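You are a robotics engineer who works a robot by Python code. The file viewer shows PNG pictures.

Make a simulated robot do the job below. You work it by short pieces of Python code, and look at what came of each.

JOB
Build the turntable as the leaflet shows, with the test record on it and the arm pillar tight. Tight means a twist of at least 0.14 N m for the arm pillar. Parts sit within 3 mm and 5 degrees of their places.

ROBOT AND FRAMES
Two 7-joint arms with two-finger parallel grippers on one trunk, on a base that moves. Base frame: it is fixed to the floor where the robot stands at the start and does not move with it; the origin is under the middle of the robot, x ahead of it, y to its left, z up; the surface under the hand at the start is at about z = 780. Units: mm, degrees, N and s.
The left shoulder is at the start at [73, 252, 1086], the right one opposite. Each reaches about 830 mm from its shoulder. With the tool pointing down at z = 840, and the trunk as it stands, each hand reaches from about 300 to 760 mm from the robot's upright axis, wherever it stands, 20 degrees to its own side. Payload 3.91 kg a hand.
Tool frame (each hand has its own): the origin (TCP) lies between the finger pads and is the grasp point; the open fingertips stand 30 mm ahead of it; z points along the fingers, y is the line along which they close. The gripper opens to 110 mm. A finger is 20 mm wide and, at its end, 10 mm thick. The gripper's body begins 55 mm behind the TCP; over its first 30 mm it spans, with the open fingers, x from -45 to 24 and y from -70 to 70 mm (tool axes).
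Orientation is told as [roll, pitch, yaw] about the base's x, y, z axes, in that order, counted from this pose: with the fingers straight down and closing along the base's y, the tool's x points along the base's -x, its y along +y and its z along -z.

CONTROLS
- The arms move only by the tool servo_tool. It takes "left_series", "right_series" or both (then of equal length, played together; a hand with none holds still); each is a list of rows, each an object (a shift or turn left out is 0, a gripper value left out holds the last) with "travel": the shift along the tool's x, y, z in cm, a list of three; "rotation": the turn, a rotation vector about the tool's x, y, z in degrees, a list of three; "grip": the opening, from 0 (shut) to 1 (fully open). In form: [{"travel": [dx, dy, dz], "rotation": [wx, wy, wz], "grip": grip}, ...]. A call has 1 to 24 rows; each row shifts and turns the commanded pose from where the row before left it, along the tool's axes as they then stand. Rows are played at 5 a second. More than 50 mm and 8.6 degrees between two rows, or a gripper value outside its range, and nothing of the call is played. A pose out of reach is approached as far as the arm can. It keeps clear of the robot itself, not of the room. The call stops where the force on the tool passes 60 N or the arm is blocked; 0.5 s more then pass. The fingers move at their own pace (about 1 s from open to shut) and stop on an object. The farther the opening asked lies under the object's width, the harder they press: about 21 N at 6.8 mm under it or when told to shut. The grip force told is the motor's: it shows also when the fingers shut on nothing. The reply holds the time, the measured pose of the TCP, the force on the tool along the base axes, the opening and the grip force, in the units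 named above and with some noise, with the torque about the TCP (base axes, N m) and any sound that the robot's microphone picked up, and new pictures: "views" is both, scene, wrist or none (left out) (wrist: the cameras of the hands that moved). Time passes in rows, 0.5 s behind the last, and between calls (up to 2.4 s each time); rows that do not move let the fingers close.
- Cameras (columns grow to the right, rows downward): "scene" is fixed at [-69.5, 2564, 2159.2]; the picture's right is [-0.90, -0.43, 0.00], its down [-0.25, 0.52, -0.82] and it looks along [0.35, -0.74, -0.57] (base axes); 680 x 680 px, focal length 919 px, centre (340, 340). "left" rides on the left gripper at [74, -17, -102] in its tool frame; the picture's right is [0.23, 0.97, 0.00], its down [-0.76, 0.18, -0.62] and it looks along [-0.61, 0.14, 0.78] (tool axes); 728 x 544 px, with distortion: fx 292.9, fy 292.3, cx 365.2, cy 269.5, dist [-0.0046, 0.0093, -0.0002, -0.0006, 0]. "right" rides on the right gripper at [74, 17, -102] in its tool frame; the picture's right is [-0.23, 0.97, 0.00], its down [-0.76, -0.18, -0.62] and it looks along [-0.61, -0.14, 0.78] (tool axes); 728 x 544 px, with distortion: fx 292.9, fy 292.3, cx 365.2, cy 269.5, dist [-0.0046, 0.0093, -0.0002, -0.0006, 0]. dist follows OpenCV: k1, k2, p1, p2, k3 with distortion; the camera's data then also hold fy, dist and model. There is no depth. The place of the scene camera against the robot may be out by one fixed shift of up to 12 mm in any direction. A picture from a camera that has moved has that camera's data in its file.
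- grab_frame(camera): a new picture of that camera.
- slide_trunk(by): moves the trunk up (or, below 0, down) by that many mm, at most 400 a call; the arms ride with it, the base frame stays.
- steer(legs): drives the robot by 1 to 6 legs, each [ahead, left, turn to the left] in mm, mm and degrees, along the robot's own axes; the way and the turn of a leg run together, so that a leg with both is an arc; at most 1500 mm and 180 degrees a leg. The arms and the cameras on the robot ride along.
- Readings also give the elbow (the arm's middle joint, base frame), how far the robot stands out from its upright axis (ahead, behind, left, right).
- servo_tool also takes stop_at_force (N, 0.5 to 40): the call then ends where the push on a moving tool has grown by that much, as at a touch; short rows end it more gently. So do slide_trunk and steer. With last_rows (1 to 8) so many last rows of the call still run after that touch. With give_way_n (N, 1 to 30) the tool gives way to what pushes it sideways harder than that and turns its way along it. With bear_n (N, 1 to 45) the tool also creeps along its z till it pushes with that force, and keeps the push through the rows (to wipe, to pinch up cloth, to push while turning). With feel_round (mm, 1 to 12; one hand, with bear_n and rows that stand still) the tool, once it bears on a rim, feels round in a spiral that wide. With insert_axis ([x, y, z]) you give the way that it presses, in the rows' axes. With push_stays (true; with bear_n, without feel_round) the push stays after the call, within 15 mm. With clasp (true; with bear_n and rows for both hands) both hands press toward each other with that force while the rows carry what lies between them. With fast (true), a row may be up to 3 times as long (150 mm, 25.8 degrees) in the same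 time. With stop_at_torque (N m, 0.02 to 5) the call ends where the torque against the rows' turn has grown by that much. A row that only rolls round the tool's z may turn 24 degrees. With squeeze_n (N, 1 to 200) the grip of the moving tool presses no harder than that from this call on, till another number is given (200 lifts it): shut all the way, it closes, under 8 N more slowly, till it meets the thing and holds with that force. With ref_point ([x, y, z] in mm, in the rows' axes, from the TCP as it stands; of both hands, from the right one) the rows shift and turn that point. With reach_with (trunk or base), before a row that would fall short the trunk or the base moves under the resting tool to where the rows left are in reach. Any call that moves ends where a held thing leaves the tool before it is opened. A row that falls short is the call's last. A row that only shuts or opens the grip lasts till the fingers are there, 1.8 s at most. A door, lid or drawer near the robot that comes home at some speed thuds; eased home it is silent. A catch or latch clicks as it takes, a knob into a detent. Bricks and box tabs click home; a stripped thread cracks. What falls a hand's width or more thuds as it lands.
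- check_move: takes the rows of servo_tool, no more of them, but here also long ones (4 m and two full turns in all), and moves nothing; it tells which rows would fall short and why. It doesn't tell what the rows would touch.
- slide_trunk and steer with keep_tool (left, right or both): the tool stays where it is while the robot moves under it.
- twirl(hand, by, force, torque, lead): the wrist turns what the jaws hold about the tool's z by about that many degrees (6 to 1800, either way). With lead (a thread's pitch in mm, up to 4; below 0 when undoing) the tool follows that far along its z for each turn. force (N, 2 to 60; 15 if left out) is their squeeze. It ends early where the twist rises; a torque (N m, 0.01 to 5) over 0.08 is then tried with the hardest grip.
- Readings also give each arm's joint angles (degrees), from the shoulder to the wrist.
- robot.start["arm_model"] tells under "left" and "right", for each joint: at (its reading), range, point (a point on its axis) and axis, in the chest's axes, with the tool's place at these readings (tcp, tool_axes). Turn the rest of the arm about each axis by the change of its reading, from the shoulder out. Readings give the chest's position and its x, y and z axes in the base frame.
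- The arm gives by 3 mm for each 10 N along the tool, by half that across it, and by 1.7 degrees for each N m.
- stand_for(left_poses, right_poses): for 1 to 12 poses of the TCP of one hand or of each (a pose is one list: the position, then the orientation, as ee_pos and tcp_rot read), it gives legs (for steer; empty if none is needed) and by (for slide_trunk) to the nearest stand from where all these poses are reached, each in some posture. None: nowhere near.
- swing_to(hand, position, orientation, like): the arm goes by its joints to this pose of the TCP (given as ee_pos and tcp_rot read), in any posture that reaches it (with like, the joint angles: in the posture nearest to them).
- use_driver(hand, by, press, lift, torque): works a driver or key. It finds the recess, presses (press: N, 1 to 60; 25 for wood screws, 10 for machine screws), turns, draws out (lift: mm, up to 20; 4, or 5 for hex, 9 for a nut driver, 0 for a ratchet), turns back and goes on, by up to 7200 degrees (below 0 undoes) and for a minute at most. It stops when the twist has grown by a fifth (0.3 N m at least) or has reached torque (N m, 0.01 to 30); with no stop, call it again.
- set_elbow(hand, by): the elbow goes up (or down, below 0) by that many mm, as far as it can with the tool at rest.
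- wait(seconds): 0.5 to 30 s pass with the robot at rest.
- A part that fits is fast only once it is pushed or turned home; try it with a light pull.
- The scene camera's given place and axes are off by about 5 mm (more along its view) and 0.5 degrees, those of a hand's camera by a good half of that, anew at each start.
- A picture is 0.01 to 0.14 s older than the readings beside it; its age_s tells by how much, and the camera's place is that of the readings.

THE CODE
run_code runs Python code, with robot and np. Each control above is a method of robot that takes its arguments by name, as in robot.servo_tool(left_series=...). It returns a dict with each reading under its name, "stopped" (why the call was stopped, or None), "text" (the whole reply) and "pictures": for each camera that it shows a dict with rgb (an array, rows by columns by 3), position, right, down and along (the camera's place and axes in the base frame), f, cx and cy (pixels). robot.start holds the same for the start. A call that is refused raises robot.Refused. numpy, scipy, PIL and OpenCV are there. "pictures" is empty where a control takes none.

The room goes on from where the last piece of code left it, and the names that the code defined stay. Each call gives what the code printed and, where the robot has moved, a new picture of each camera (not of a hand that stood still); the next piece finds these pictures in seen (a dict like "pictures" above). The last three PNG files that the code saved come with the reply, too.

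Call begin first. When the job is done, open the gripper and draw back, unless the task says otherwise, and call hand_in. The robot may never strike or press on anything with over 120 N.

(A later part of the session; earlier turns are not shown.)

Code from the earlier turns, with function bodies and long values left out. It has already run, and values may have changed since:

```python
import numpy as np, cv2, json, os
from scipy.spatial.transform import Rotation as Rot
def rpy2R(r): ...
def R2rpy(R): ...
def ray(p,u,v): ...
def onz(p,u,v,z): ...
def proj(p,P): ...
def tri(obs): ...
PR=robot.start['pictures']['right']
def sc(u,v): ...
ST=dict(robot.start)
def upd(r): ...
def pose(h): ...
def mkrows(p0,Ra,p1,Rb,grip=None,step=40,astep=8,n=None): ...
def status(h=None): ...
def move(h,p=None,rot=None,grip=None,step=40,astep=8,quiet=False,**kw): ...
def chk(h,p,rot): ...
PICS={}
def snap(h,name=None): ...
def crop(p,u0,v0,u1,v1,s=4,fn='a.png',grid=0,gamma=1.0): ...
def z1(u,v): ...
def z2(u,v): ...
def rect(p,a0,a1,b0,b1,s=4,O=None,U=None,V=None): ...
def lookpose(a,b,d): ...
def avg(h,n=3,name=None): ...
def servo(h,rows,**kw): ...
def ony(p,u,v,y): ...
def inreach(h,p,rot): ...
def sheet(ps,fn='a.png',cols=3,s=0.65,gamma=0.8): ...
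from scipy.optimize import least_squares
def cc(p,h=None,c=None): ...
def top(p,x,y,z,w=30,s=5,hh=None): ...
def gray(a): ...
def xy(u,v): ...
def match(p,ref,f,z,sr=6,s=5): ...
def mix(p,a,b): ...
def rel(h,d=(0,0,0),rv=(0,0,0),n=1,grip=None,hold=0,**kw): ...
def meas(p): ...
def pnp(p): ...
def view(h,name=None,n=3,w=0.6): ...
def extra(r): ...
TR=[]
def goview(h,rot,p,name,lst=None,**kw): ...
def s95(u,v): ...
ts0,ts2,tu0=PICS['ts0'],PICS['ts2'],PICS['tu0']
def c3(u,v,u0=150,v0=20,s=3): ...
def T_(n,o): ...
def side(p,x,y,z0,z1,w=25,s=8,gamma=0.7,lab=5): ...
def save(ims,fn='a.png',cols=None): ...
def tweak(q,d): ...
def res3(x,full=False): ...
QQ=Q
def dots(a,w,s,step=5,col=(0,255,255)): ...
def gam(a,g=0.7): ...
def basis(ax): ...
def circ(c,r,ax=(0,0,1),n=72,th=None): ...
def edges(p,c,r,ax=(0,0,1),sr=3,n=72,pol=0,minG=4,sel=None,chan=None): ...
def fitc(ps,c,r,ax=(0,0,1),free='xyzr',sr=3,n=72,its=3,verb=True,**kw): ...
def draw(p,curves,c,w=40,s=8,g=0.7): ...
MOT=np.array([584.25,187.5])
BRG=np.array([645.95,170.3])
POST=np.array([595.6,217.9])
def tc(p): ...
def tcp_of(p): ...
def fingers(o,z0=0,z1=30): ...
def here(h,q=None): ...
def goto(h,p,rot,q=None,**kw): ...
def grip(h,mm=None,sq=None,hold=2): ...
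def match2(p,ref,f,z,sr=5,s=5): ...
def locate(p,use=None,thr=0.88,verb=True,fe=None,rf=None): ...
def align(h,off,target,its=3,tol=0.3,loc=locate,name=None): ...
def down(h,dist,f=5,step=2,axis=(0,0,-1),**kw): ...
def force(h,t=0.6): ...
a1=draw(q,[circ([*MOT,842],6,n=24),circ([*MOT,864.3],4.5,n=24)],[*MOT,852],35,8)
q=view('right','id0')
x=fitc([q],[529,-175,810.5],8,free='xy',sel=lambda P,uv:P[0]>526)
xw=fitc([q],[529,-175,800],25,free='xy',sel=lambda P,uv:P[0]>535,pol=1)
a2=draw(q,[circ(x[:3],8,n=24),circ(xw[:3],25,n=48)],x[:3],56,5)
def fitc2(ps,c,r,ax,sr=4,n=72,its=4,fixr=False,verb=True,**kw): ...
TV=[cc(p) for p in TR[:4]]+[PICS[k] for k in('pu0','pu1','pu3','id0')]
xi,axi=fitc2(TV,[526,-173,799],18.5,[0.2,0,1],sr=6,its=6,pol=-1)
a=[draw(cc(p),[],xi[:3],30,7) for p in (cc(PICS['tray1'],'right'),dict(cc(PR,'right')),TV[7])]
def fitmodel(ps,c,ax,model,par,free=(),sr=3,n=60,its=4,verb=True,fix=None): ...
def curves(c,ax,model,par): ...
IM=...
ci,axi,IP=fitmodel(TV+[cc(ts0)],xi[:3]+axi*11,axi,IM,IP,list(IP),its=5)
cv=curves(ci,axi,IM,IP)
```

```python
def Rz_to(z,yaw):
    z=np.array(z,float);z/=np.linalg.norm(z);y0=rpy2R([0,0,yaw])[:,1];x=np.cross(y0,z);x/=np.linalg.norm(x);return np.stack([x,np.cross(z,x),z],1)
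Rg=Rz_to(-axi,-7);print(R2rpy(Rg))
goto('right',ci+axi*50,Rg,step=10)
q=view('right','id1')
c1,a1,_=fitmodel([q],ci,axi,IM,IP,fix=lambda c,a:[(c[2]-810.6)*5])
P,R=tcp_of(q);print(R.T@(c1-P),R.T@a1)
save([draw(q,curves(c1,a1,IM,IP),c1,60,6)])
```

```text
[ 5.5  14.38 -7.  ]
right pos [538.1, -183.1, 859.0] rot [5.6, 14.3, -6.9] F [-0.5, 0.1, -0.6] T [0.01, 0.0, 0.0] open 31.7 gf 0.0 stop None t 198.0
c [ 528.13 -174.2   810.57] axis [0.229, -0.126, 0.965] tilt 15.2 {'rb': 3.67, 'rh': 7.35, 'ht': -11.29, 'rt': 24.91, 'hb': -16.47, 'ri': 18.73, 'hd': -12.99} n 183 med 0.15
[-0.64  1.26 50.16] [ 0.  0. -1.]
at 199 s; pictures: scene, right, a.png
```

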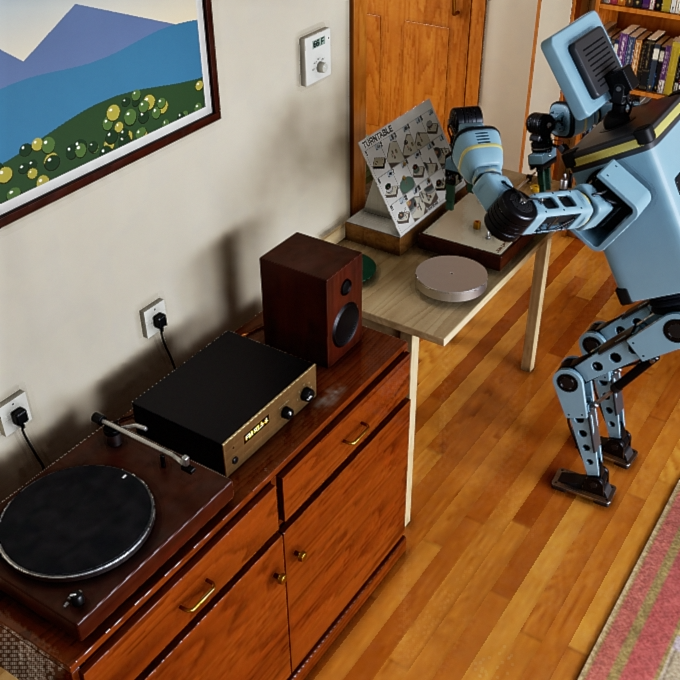

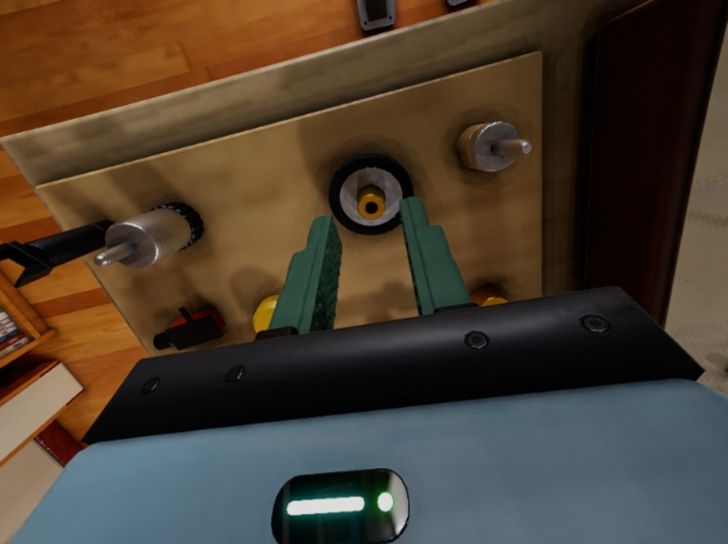

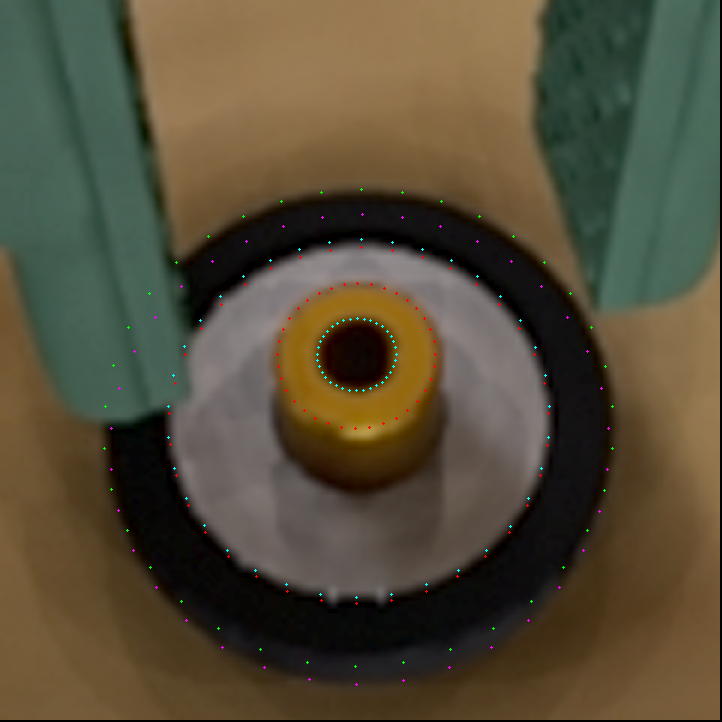

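```python
def tmove(h,d,rv=(0,0,0),n=1,grip=None,hold=0,**kw):
    "shift in tool axes, mm"
    n=int(max(n,np.ceil(np.linalg.norm(d)/45),np.ceil(np.linalg.norm(rv)/8)))
    rows=[{'travel':[float(a)/10/n for a in d],'rotation':[float(a)/n for a in rv]} for i in range(n)]
    if grip is not None:
        for r_ in rows:r_['grip']=grip/110
    r=servo(h,rows+[{}]*hold,**kw);return r
tmove('right',(-0.64,1.26,28.1),n=14,stop_at_force=3);status('right')
q=view('right','id2');P,R=tcp_of(q)
c1,a1,_=fitmodel([tc(q)],[0,0,22],[0,0,-1],IM,IP,fix=lambda c,a:[(c[2]-22)*5])
im1=draw(tc(q),curves(c1,a1,IM,IP),c1,70,5)
if abs(c1[1])<1 and abs(c1[0])<2:
    grip('right',0,6);grip('right',0,200)
    tmove('right',(0,0,-15),n=6,stop_at_force=8);status('right')
    rel('right',(0,0,40),n=3);status('right')
    q=view('right','id3')
    c1,a1,_=fitmodel([tc(q)],c1,a1,IM,IP,fix=lambda c,a:[(c[2]-22)*5])
save([im1,draw(tc(q),curves(c1,a1,IM,IP),c1,70,5)])
```

```text
right pos [532.5, -177.3, 832.9] rot [5.7, 14.2, -7.0] F [-0.2, 0.8, -0.1] T [-0.02, 0.03, -0.02] open 31.7 gf 0.1 stop None t 201.7
c [-0.92  0.57 22.91] axis [0.004, 0.002, -1.0] tilt 0.3 {'rb': 3.67, 'rh': 7.35, 'ht': -11.29, 'rt': 24.91, 'hb': -16.47, 'ri': 18.73, 'hd': -12.99} n 173 med 0.18
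right pos [532.8, -177.5, 833.2] rot [5.5, 14.5, -7.1] F [-0.4, -0.3, -0.3] T [0.02, 0.0, 0.01] open 15.8 gf 4.5 stop None t 204.3
right pos [532.8, -177.5, 833.2] rot [5.5, 14.5, -7.1] F [-0.3, -0.1, 0.0] T [0.0, -0.04, 0.01] open 14.9 gf 20.7 stop None t 205.0
right pos [537.0, -180.7, 848.2] rot [5.5, 14.5, -7.1] F [0.4, -0.1, -1.6] T [0.02, 0.0, -0.02] open 14.9 gf 21.0 stop None t 206.6
right pos [537.2, -178.1, 887.6] rot [5.5, 14.5, -7.1] F [-0.6, 0.7, -0.6] T [-0.02, 0.02, 0.01] open 14.9 gf 21.0 stop None t 207.6
c [-0.76  0.16 22.92] axis [0.012, -0.004, -1.0] tilt 0.7 {'rb': 3.67, 'rh': 7.35, 'ht': -11.29, 'rt': 24.91, 'hb': -16.47, 'ri': 18.73, 'hd': -12.99} n 145 med 0.18
at 208 s; pictures: scene, right, a.png
```

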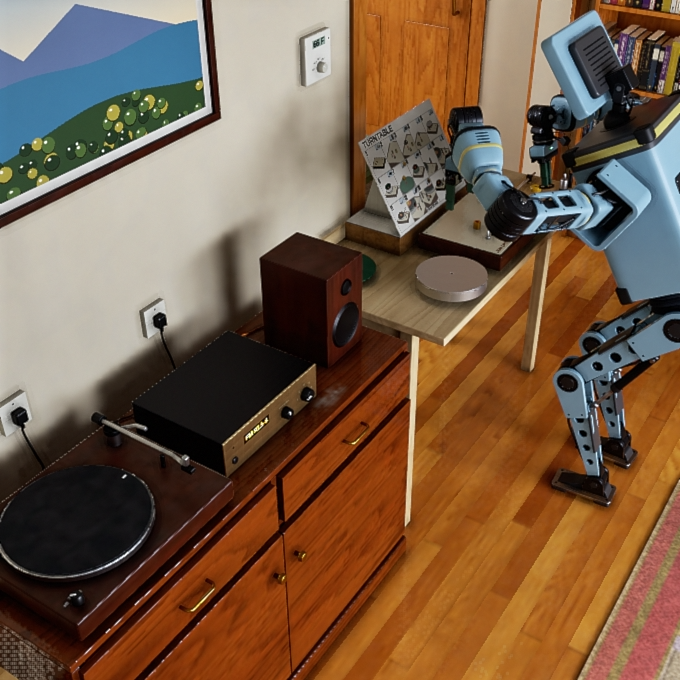

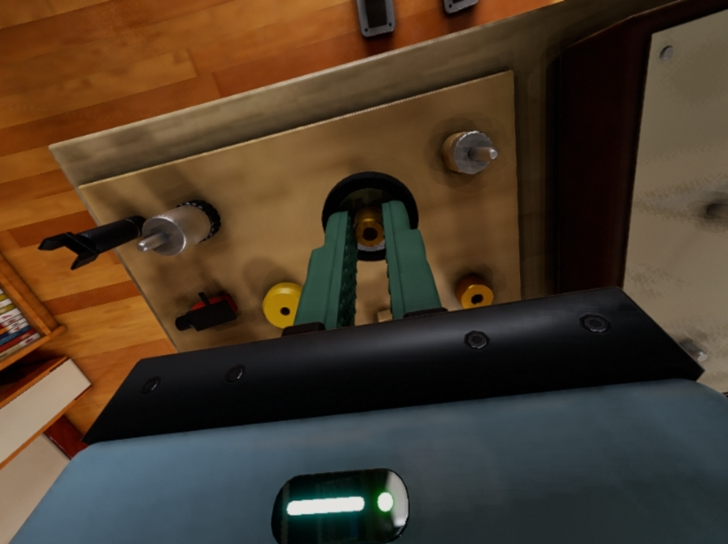

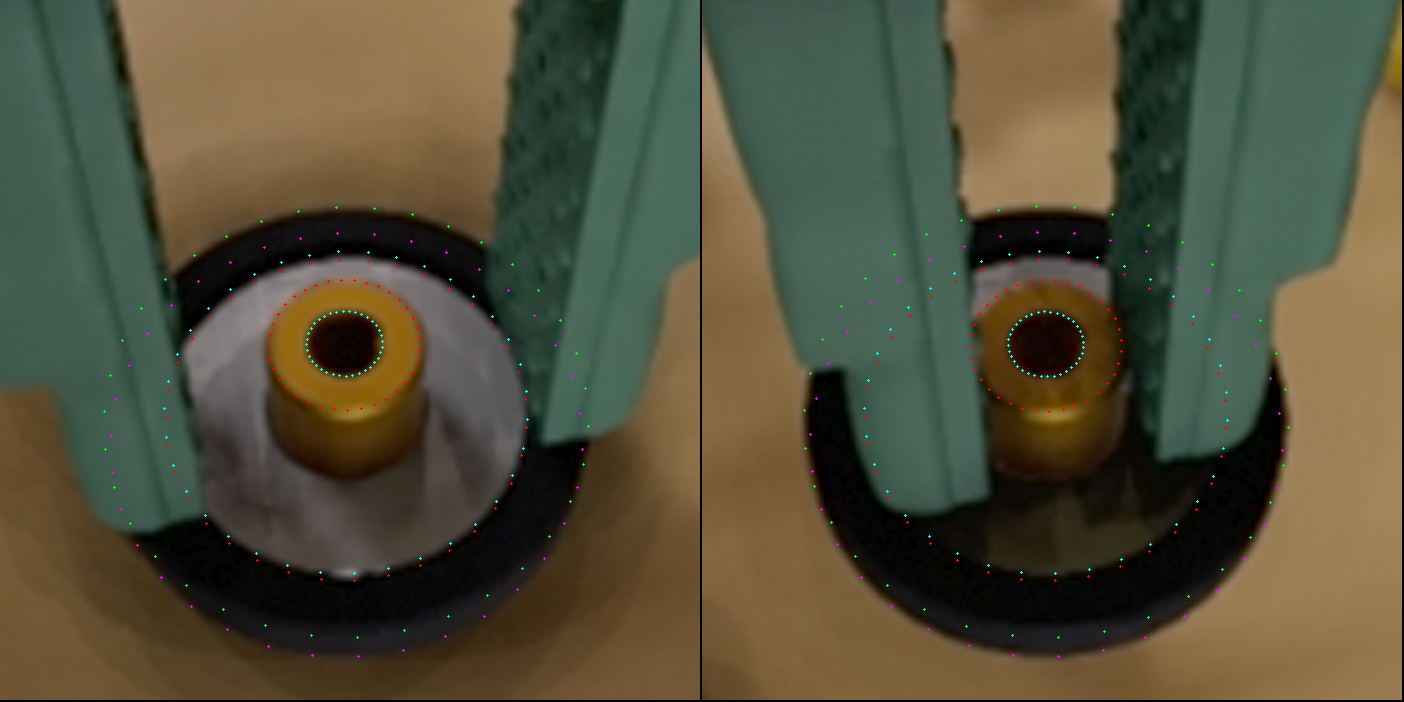

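```python
IDL=c1+a1*-19
rel('right',(0,0,60),n=2)
move('right',[560,-60,955],[0,0,10]);move('right',[POST[0],POST[1],950],[0,0,25])
q=align('right',IDL,[*POST,880],its=1,name='id4')
cv=[circ([*POST,840],7,n=24),circ([*POST,847],7,n=24),circ([*POST,866],2.5,n=12)]
save([draw(p,cv,[*POST,850],28,6) for p in [QQ[k] for k in(0,1,2,3,5,6,12)]+[q]],'a.png',4)
```

```text
right pos [560.5, -60.2, 955.5] rot [-0.1, -0.4, 9.9] F [0.7, -0.5, 0.4] T [-0.01, 0.0, -0.01] open 14.9 gf 20.7 stop None t 210.3
right pos [595.0, 218.6, 951.9] rot [0.2, 0.2, 24.7] F [-0.8, 0.0, 0.1] T [0.02, 0.01, 0.01] open 14.9 gf 21.4 stop None t 212.3
locate [0, 1, 2, 3] [ 0.07 -0.23  0.16 -0.03 -0.01  0.05] res px 0.02
  part at [597.1  219.77 909.6 ] err [ -1.5   -1.87 -29.6 ] rpy [ 0.23  0.26 24.79]
locate [1, 2, 3] [ 0.44 -0.23  0.25 -0.01 -0.02  0.02] res px 0.01
  part at [594.96 217.32 880.4 ] err [ 0.64  0.58 -0.4 ] rpy [ 0.28  0.24 24.77]
at 215 s; pictures: scene, right, a.png
```

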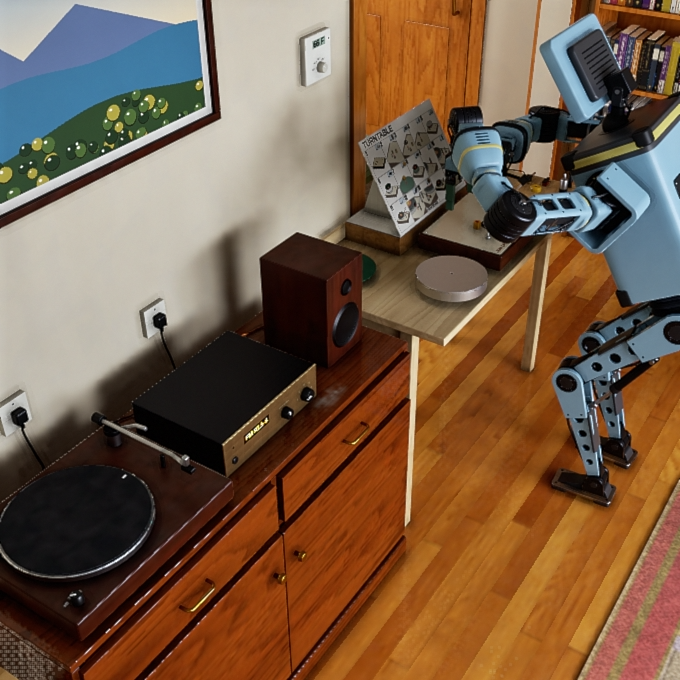

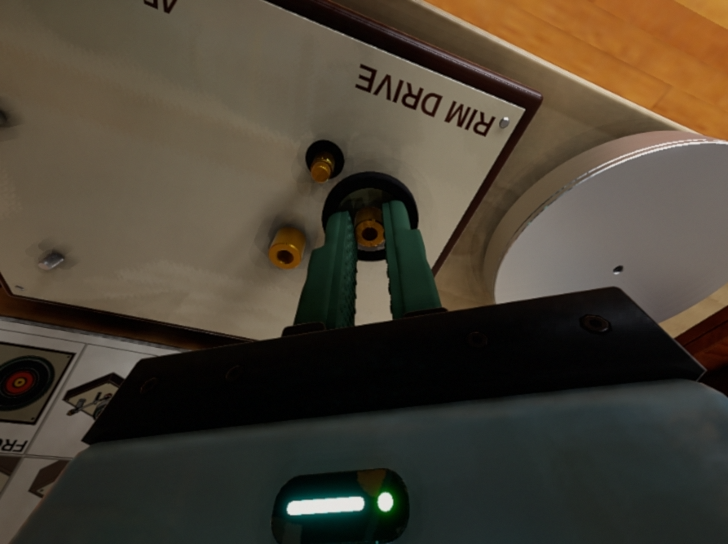

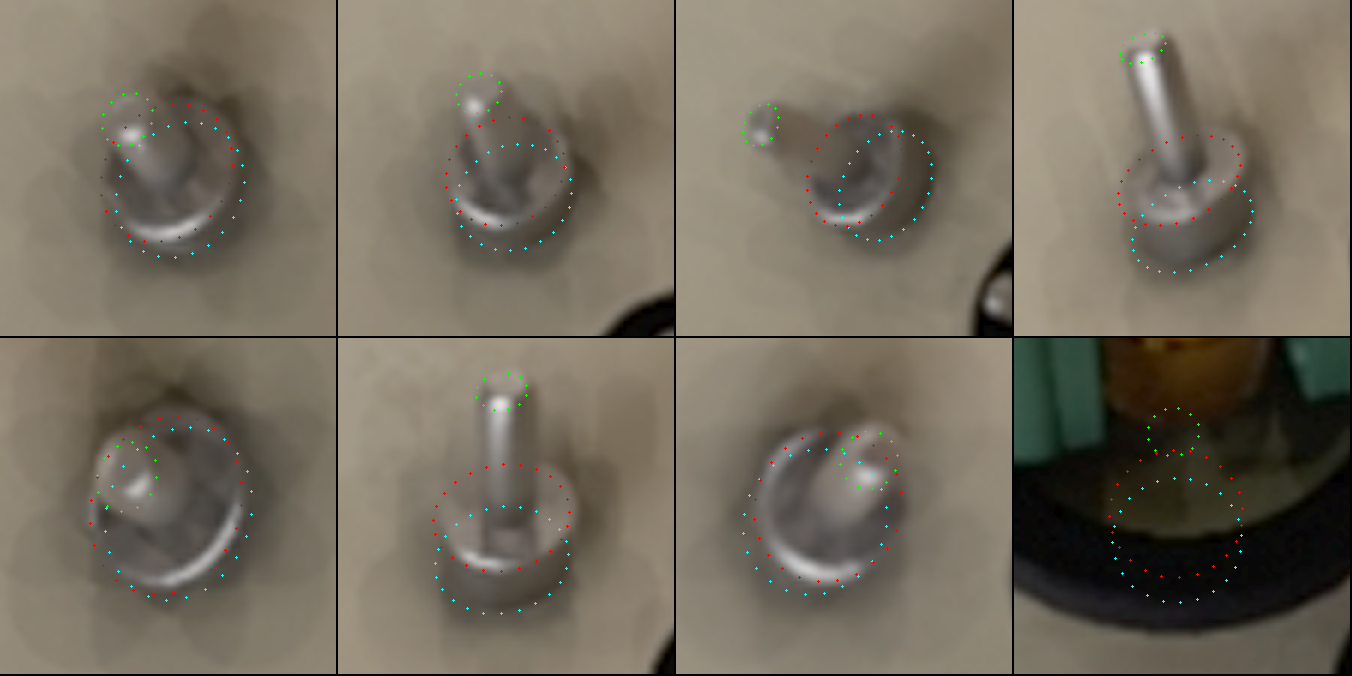

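```python
POST=np.array([595.8,217.8])
q=align('right',IDL,[*POST,870],its=3)
def insert(h,off,total,chunk=4,f=4,loc=locate,axis=(0,0,-1),comp=0.15,step=0.7):
    done=0;axis=np.array(axis,float)
    while done<total-1e-6:
        d=min(chunk,total-done);r=rel(h,axis*d,n=int(np.ceil(d/step)),stop_at_force=f);done+=d
        F,Tq=force(h);q=view(h,n=1,w=0);q=loc(q,verb=False) if loc else q;P,R=tcp_of(q);print(' at',P+R@np.array(off),'F',F,'T',Tq)
        if r['stopped']: return r
        lat=F-F0[h];lat-=axis*(lat@axis)
        if comp and np.linalg.norm(lat)>1.5: rel(h,lat*comp)
    return r
F0={'right':force('right',1)[0],'left':np.zeros(3)}
r=insert('right',IDL,26)
```

```text
locate [1, 2, 3] [ 0.47 -0.26  0.26 -0.01 -0.03  0.02] res px 0.01
  part at [595.07 217.27 880.48] err [  0.73   0.53 -10.48] rpy [ 0.27  0.24 24.77]
locate [1, 2, 3] [ 0.21  0.15  0.28  0.01 -0.01  0.03] res px 0.01
  part at [595.38 217.6  870.  ] err [ 0.42  0.2  -0.  ] rpy [ 0.32  0.22 24.76]
locate [1, 2, 3] [ 0.18 -0.06  0.36  0.   -0.01  0.02] res px 0.01
  part at [596.22 218.14 869.97] err [-0.42 -0.34  0.03] rpy [ 0.26  0.25 24.78]
locate [1, 2, 3] [ 0.42  0.15  0.26  0.01 -0.02 -0.  ] res px 0.01
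  part at [595.33 217.67 869.91] err [0.47 0.13 0.09] rpy [ 0.26  0.17 24.78]
 at [595.93 218.   864.77] F [-0.09 -0.01 -0.14] T [ 0.05  0.02 -0.02]
 at [595.93 217.53 861.84] F [ 0.1  -0.07 -0.2 ] T [ 0.01 -0.04  0.  ]
 at [596.04 217.63 856.89] F [ 0.21 -0.08 -0.13] T [ 0.03 -0.04  0.02]
 at [596.14 217.64 853.02] F [ 0.36  0.08 -0.51] T [ 0.   -0.04  0.02]
 at [595.87 217.43 848.49] F [2.31 1.23 1.68] T [ 0.06 -0.07  0.02]
  >> stopped in row 6 (right hand): the force on the tool changed by as much as was asked; the commanded pose now lies on the row's line, as far along as the tool got
 at [596.05 217.66 846.8 ] F [0.25 0.2  0.19] T [-0.01 -0.04  0.04]
at 233 s; pictures: scene, right
```

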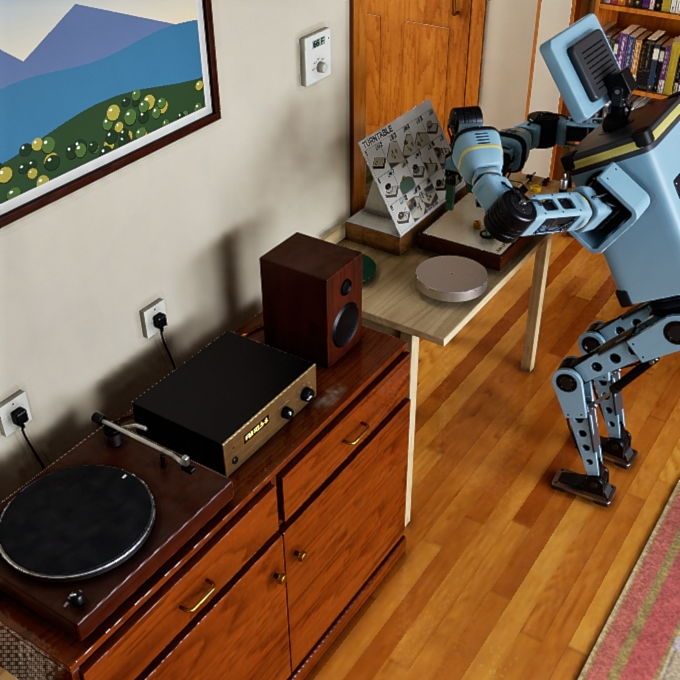

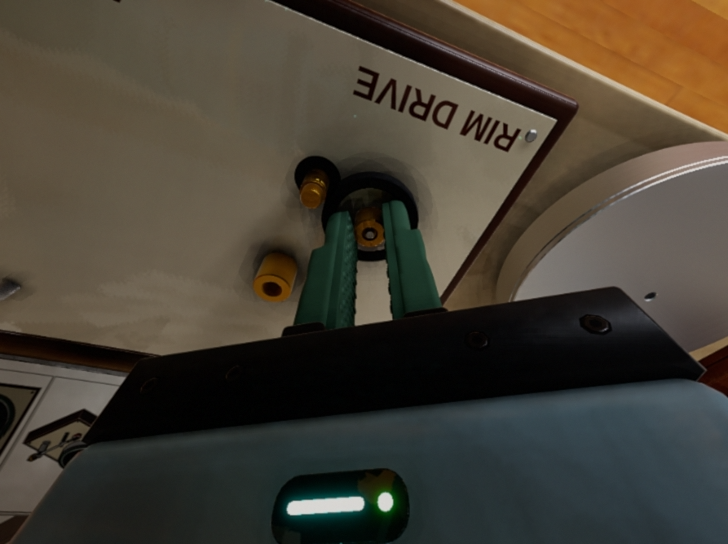

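```python
def where(h,off,loc=locate):
    q=view(h,n=1,w=0.5);q=loc(q,verb=False) if loc else q;P,R=tcp_of(q);X=P+R@np.array(off);print(' at',X,'F',ST[h+'_ft_force']);return X
r=down('right',4,10,0.5);where('right',IDL)
r=rel('right',(0,0,2.0),n=4,stop_at_force=5);print(force('right'));where('right',IDL)
```

```text
right pos [596.1, 217.8, 888.8] rot [0.3, 0.1, 24.8] F [-0.1, -1.3, 6.6] T [-0.05, -0.05, -0.02] open 14.8 gf 20.9 stop None t 234.5
 at [596.03 217.74 846.7 ] F [-0.4, 0.2, 6.2]
(array([-0.77,  0.84,  4.46]), array([-0.01, -0.03,  0.  ]))
 at [596.04 217.65 846.89] F [-1.0, 0.9, 4.8]
at 237 s; pictures: scene
```

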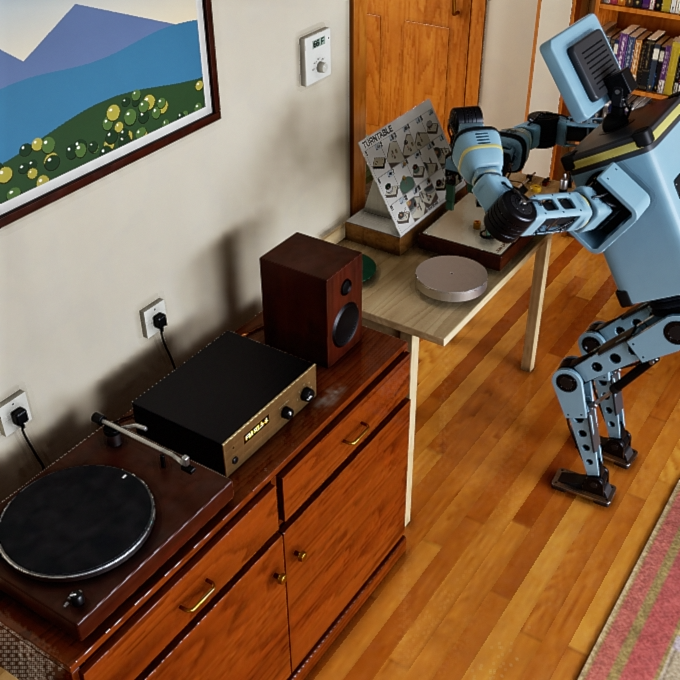

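```python
r=down('right',5,11,0.5);where('right',IDL)
for i in range(4):
    r=rel('right',(0,0,2.0),n=4);F=force('right')[0];X=where('right',IDL)
    if F[2]<-2 or X[2]>847.8: break
```

```text
right pos [596.1, 217.8, 888.6] rot [0.3, 0.0, 24.8] F [0.3, -0.8, 13.4] T [-0.06, -0.02, -0.03] open 14.8 gf 21.1 stop None t 239.3
 at [596.03 217.85 846.51] F [0.5, -1.5, 13.3]
 at [596.03 217.87 846.51] F [-0.6, -1.5, 10.8]
 at [596.03 217.88 846.52] F [0.6, 0.2, 4.9]
 at [596.14 217.55 846.53] F [-0.3, 0.2, 0.2]
 at [596.15 217.55 847.56] F [0.7, 0.4, 0.0]
at 248 s; pictures: scene
```

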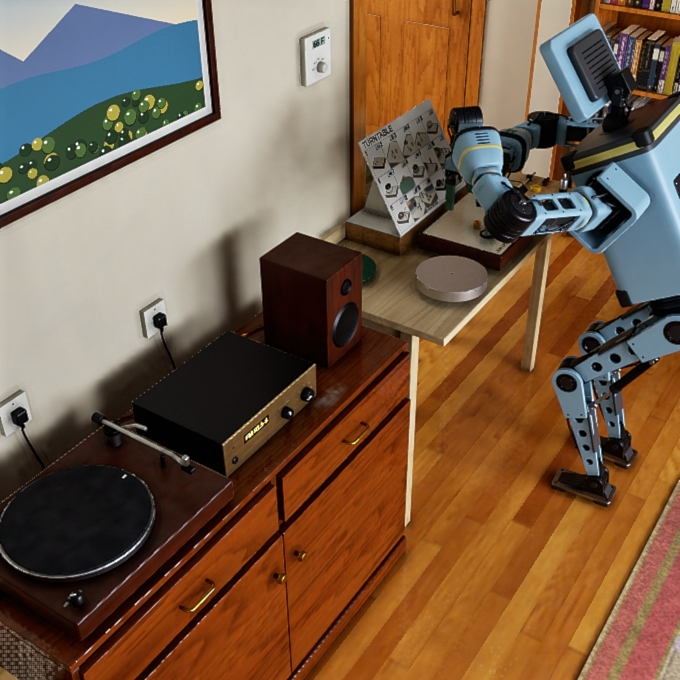

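```python
rel('right',(0,0,-1.5),n=3);grip('right',28)
rel('right',(0,0,35),n=4);q=locate(view('right','id5'))
c1,a1,_=fitmodel([q],[*POST,865.7],[0,0,1],IM,IP,fix=lambda c,a:[(c[0]-POST[0])*1])
im1=draw(q,curves(c1,a1,IM,IP),c1,56,5)
rel('right',(0,0,35),n=2)
move('right',[540,-90,955],[0,0,-7],grip=42/110)
goto('right',[522,-105,890],[0,0,-7],step=20)
q=view('right','sp0')
SM=[(0,'rc',1,dict()),('hb','rc',-1,dict())]
x=fitc([q]+[cc(p) for p in (TR[0],TR[3])]+[PICS['id0'],PICS['id1'],PICS['id3']],[521.5,-104.5,815],12,sel=lambda P,uv:P[0]>520,chan=[-1,0,1.3])
save([im1,draw(q,[circ(x[:3],x[3],n=36),circ([*x[:2],844],3.5,n=12),circ([*x[:2],804],x[3],n=36)],x[:3],56,5)])
```

```text
right pos [596.2, 217.8, 887.0] rot [0.2, 0.4, 25.0] F [-0.3, 0.4, -0.3] T [-0.03, 0.01, -0.02] open 28.1 gf 0.1 stop None t 249.8
locate [1, 2, 3] [ 0.86  0.13  0.13  0.01 -0.04 -0.06] res px 0.03
c [596.17 217.49 865.93] axis [-0.009, -0.001, 1.0] tilt 0.5 {'rb': 3.67, 'rh': 7.35, 'ht': -11.29, 'rt': 24.91, 'hb': -16.47, 'ri': 18.73, 'hd': -12.99} n 187 med 0.2
right pos [538.9, -90.1, 954.6] rot [0.1, -0.3, -7.2] F [0.9, 0.3, -0.4] T [-0.01, -0.02, 0.0] open 42.0 gf 0.1 stop None t 254.6
right pos [522.2, -102.9, 890.4] rot [-0.1, -0.2, -7.1] F [0.3, -0.3, -1.0] T [-0.01, 0.0, -0.02] open 42.0 gf 0.0 stop None t 256.3
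circle [ 521.79 -103.51  816.22   12.03] n 188 med 0.45
at 257 s; pictures: scene, right, a.png
```

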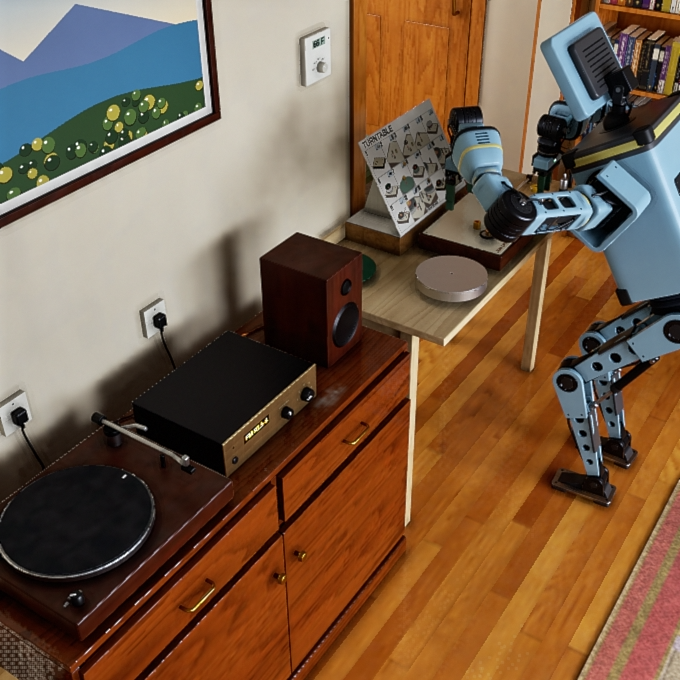

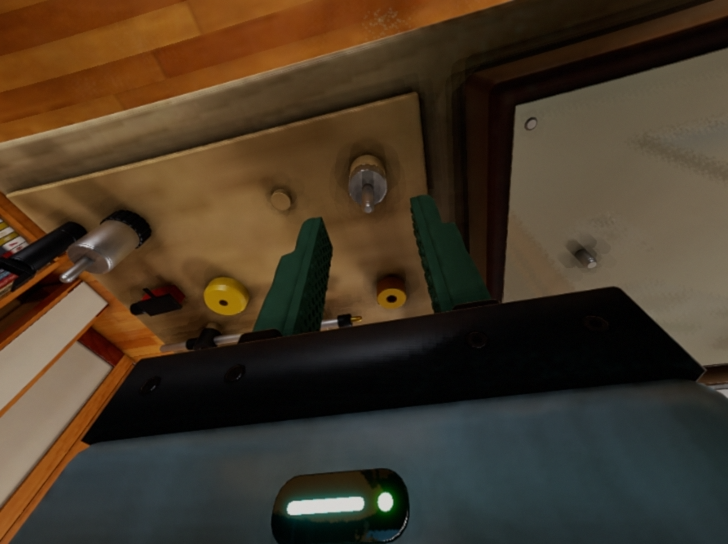

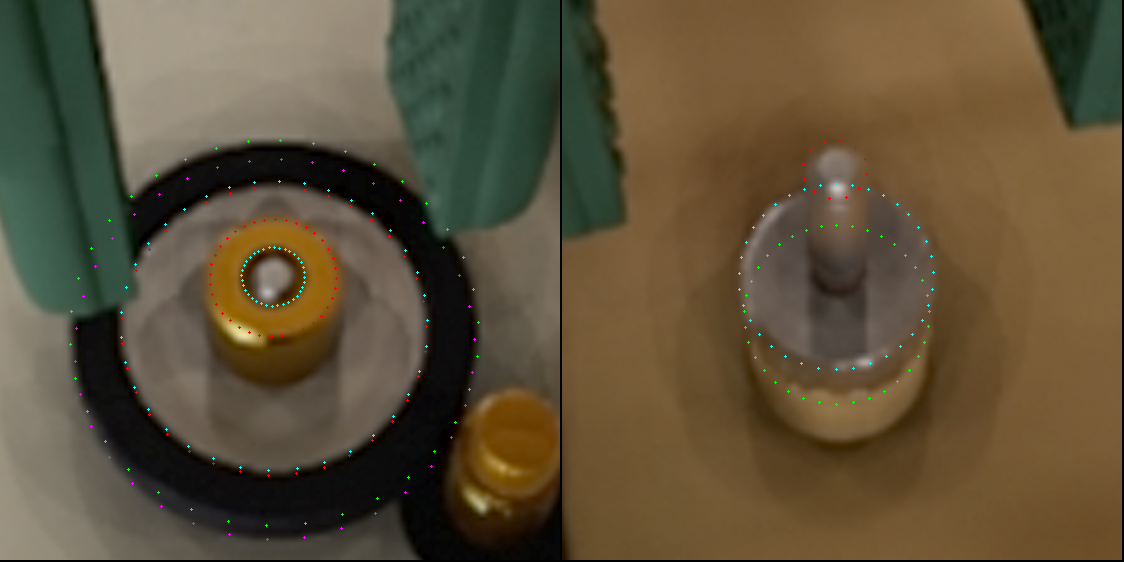

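```python
goto('right',[521.8,-103.6,837.3],[0,0,-7],q,step=8,stop_at_force=4,grip=38/110)
q=view('right','sp1');P,R=tcp_of(q);print(P)
x=fitc([tc(q)],[0,0,P[2]-816.2],12,free='xy',sel=lambda P,uv:P[0]<2 and abs(P[1])>4,chan=[-1,0,1.3])
im1=draw(tc(q),[circ(x[:3],12,n=36),circ(x[:3]+[0,0,-28],3.5,n=12),circ(x[:3]+[0,0,11.5],12,n=36)],x[:3],56,6)
if abs(x[1])>0.6 or abs(x[0])>1.5: tmove('right',(x[0],x[1],0))
grip('right',0,6);grip('right',0,200)
r=rel('right',(0,0,25),n=10,stop_at_force=8);status('right')
if not r['stopped']: rel('right',(0,0,60),n=3)
q=view('right','sp2')
save([im1,draw(tc(q),[circ([0,0,x[2]],12,n=36),circ([0,0,x[2]-28],3.5,n=12),circ([0,0,x[2]+11.5],12,n=36)],x[:3],56,6)])
```

```text
right pos [521.2, -102.8, 837.2] rot [0.0, 0.2, -6.6] F [-0.6, -0.2, 0.3] T [0.0, 0.0, 0.0] open 37.9 gf 0.0 stop None t 259.5
[ 521.68 -103.16  836.97]
circle [ 0.11 -0.29 20.77 12.  ] n 27 med 0.26
right pos [521.1, -103.0, 837.2] rot [0.0, 0.2, -6.6] F [-0.5, 0.0, -0.5] T [0.02, 0.02, -0.01] open 23.4 gf 5.4 stop None t 261.8
right pos [521.1, -103.0, 837.2] rot [0.0, 0.2, -6.6] F [0.6, -0.4, -0.1] T [0.01, 0.03, 0.0] open 22.6 gf 20.1 stop None t 262.5
right pos [521.9, -102.2, 860.7] rot [0.0, 0.2, -6.6] F [0.9, 0.3, -0.5] T [0.02, 0.03, -0.02] open 22.6 gf 19.7 stop None t 264.8
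at 266 s; pictures: scene, right, a.png
```

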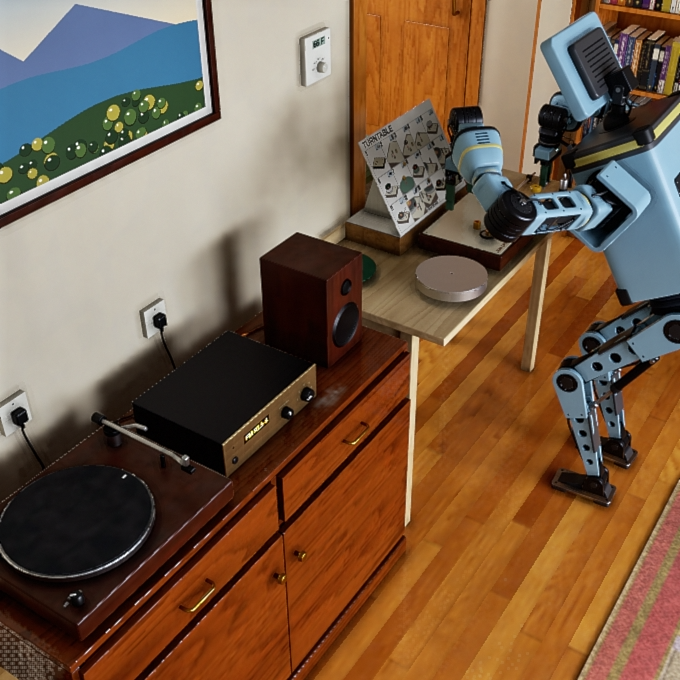

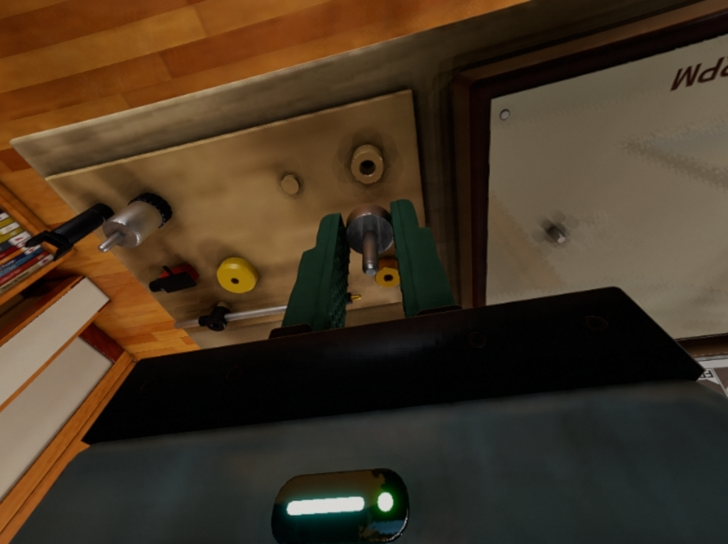

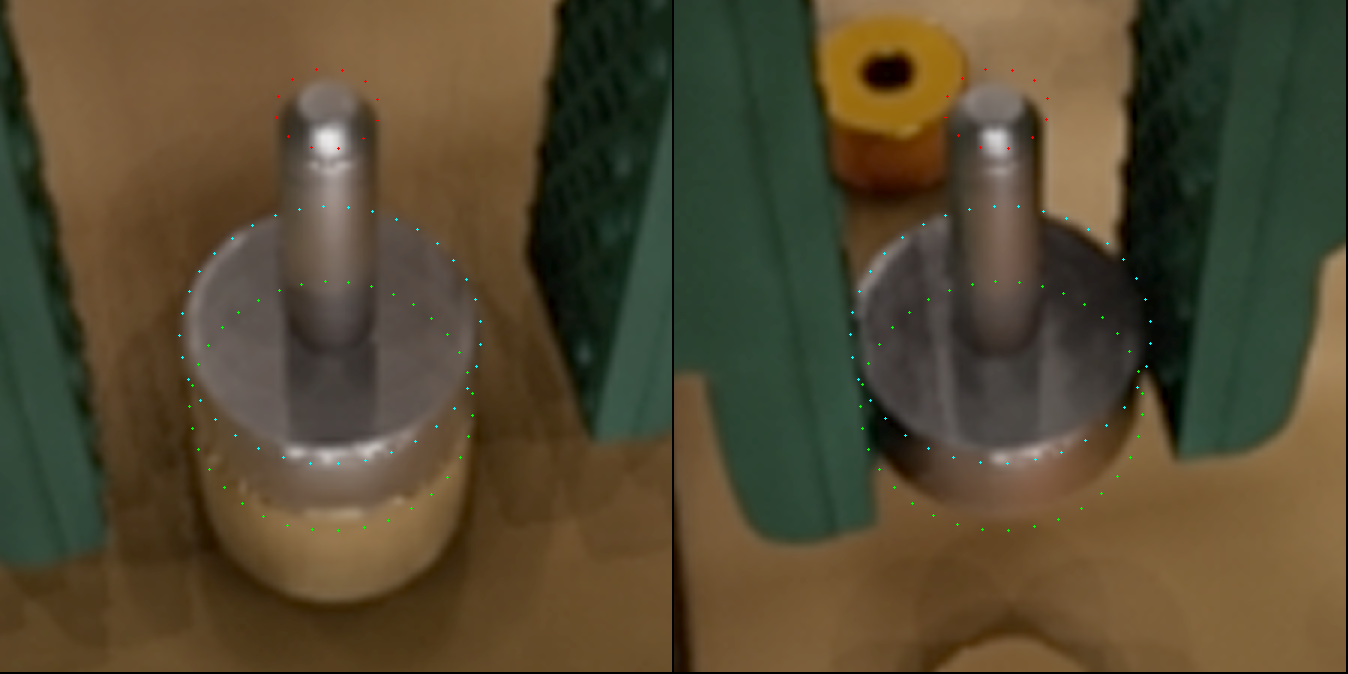

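```python
def locate_c(p,circs,verb=True,sr=3):
    q=p
    for it in range(3):
        E=[(c,r,edges(q,c,r,(0,0,1),sr if it==0 else 1.75,60,**kw)) for c,r,kw in circs]
        def f_(d):
            qq=tweak(p,d);o=[]
            for c,r,e in E:
                uv=proj(qq,circ(c,r,n=60));o+=[(uv[i]-u)@m/.4 for i,u,m in e]
            return np.r_[o,d[:3]/.6,d[3:]/.08]
        s=least_squares(f_,np.zeros(6),loss='soft_l1',f_scale=1.0);q=tweak(p,s.x)
    if verb: print('locate_c',[len(e) for _,_,e in E],s.x,'med px',round(float(np.median(abs(s.fun[:-6]))*.4),2))
    return q
SPN=np.array([0.1,0,46.5])
rel('right',(0,0,30));move('right',[*BRG,960],[0,0,25])
q=locate(view('right','sp3'));P,R=tcp_of(q);print(P+R@SPN,R2rpy(R))
CM=(np.array([*MOT,840.19]),11.68,dict(pol=1,sel=lambda P,uv:P[0]<586 and P[1]<192))
CB=(np.array([*BRG,861.6]),5.48,dict(pol=1))
q2=locate_c(cc(q),[CM,CB]);print(tcp_of(q2)[0]+R@SPN)
save([draw(q,[circ(CM[0],CM[1]),circ(CB[0],CB[1],n=24)],[615,180,850],80,5)])
```

```text
right pos [648.0, 171.5, 960.5] rot [-0.2, 0.3, 24.8] F [0.5, -0.8, -0.6] T [0.01, 0.01, -0.02] open 22.6 gf 19.6 stop None t 269.1
locate: nothing
[649.21 170.72 914.38] [-0.12  0.21 24.72]
locate_c [20, 60] [ 0.23 -0.15 -0.16 -0.01 -0.   -0.02] med px 0.26
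[649.44 170.53 914.23]
at 270 s; pictures: scene, right, a.png
```

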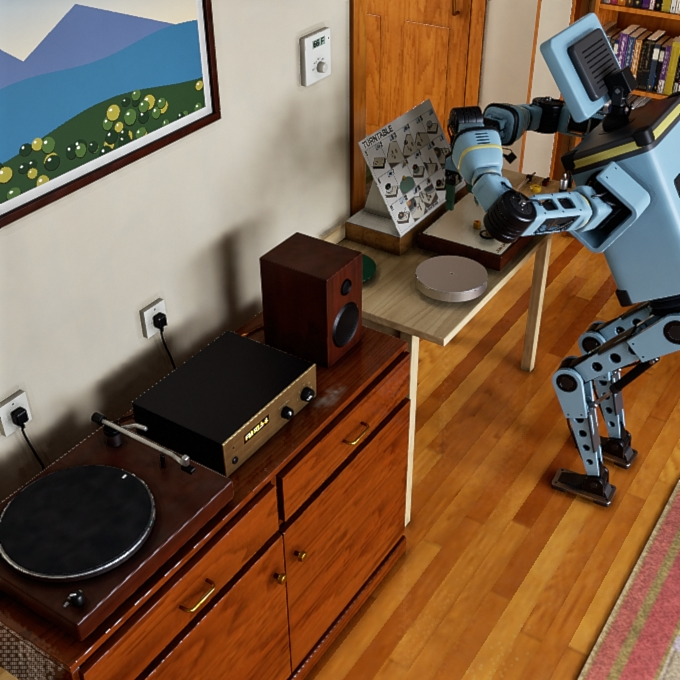

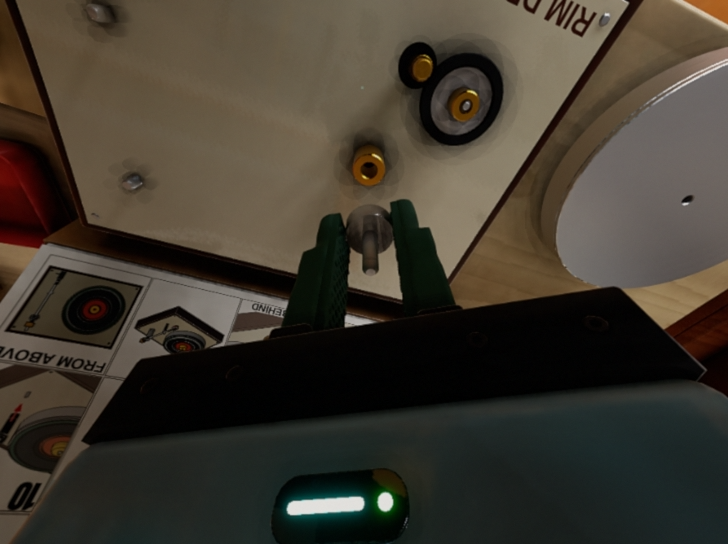

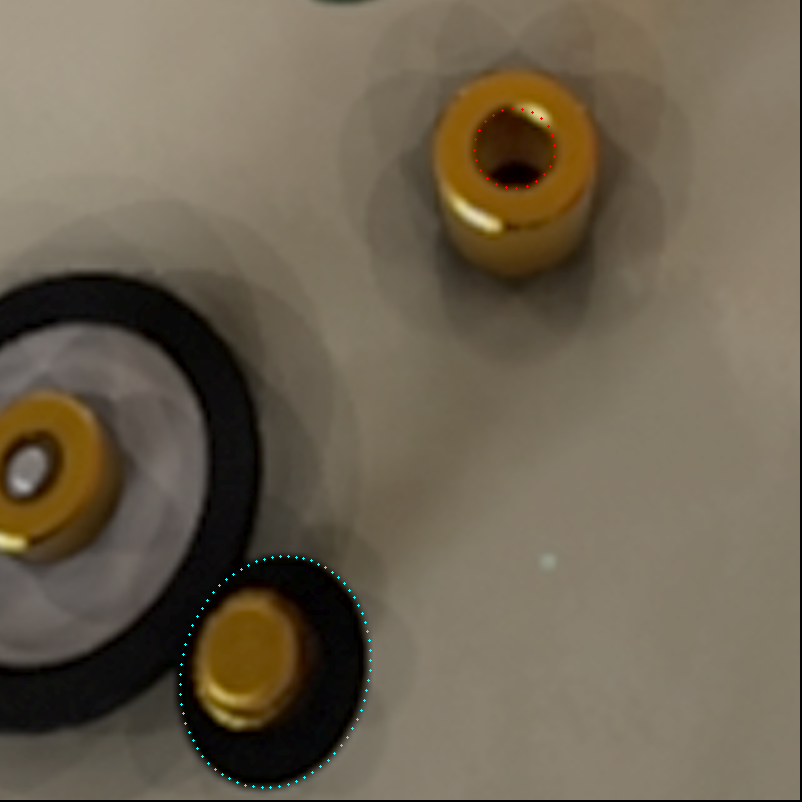

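```python
CM=(np.array([*MOT,840.19]),11.68,dict(pol=1,sel=lambda P,uv:P[1]<186 or (P[0]<580 and P[1]<193)))
xi_=fitc([q2],[596.1,217.6,855],24.9,free='xyr',pol=1,sel=lambda P,uv:P[0]>605)
CI=(xi_[:3],xi_[3],dict(pol=1,sel=lambda P,uv:P[0]>605))
lb=lambda p,verb=True:locate_c(p,[CM,CI],verb)
rel('right',(-3.4,-0.2,-25),n=3)
q=align('right',SPN,[*BRG,866],its=3,loc=lb)
F0['right']=force('right',1)[0]
r=insert('right',SPN,24,loc=lb)
```

```text
circle [595.9  217.27 855.    25.37] n 27 med 0.11
locate_c [33, 23] [-0.19 -0.43  0.13  0.    0.04 -0.15] med px 0.11
  part at [645.2  169.76 889.02] err [  0.75   0.54 -23.02] rpy [-0.09  0.28 24.6 ]
locate_c [33, 23] [-0.1  -0.01  0.14  0.02  0.02 -0.12] med px 0.13
  part at [645.07 170.43 867.02] err [ 0.88 -0.13 -1.02] rpy [-0.06  0.27 24.63]
locate_c [33, 23] [-0.01 -0.33  0.11  0.    0.02 -0.15] med px 0.14
  part at [646.42 169.98 865.74] err [-0.47  0.32  0.26] rpy [-0.11  0.25 24.61]
locate_c [33, 23] [-0.26 -0.07  0.11  0.02  0.04 -0.17] med px 0.15
  part at [645.11 170.39 865.5 ] err [ 0.84 -0.09  0.5 ] rpy [-0.09  0.27 24.59]
 at [645.77 170.4  861.75] F [-0.37 -0.53  0.59] T [0.   0.03 0.02]
 at [645.73 169.97 857.65] F [-0.48 -0.22 -0.51] T [0.02 0.04 0.01]
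 at [645.64 170.   853.67] F [ 0.04 -0.09 -0.98] T [ 0.02 -0.01  0.02]
 at [645.73 170.01 848.99] F [-0.98 -1.22 -0.28] T [-0.05  0.05 -0.02]
  >> stopped in row 5 (right hand): the force on the tool changed by as much as was asked; the commanded pose now lies on the row's line, as far along as the tool got
 at [645.74 169.97 846.11] F [ 0.02 -0.61 -0.72] T [-0.02  0.01 -0.02]
at 286 s; pictures: scene, right
```

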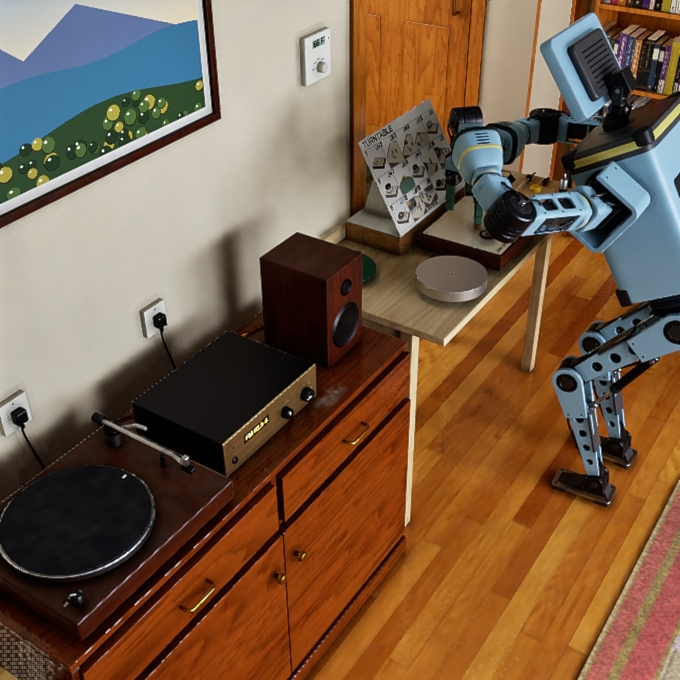

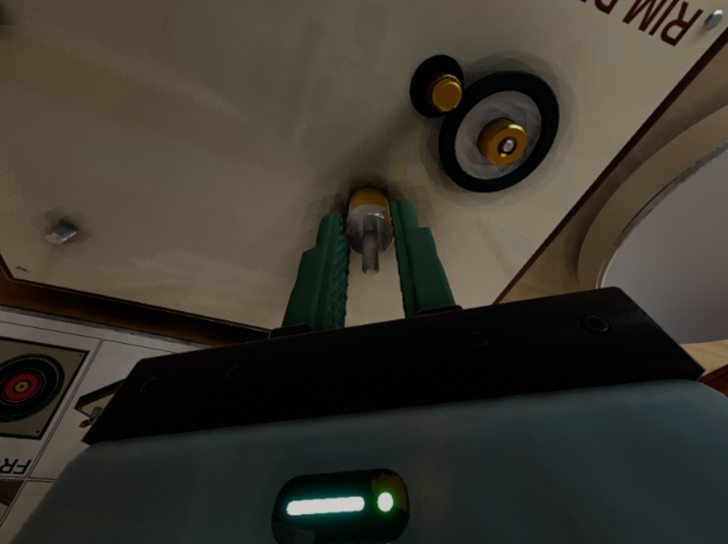

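```python
r=down('right',7,12,0.5);where('right',SPN,lb)
for i in range(5):
    r=rel('right',(0,0,2.0),n=4);F=force('right')[0];X=where('right',SPN,lb)
    if F[2]<-2.5 or X[2]>847.0: break
```

```text
>> stopped in row 14 (right hand): the force on the tool changed by as much as was asked; the commanded pose now lies on the row's line, as far along as the tool got
right pos [645.3, 170.6, 892.6] rot [0.2, -0.1, 24.9] F [-0.7, -1.2, 0.1] T [-0.04, 0.0, 0.0] open 22.6 gf 19.5 stop stopped in row 14 (right hand): the force on the tool changed by as much as was asked; the commanded pose now lies on the row's line, as far along as the tool got t 289.5
 at [645.69 170.27 846.02] F [-0.1, 0.4, 0.2]
 at [645.7  170.13 847.58] F [-0.2, 0.0, -0.5]
at 292 s; pictures: scene
```

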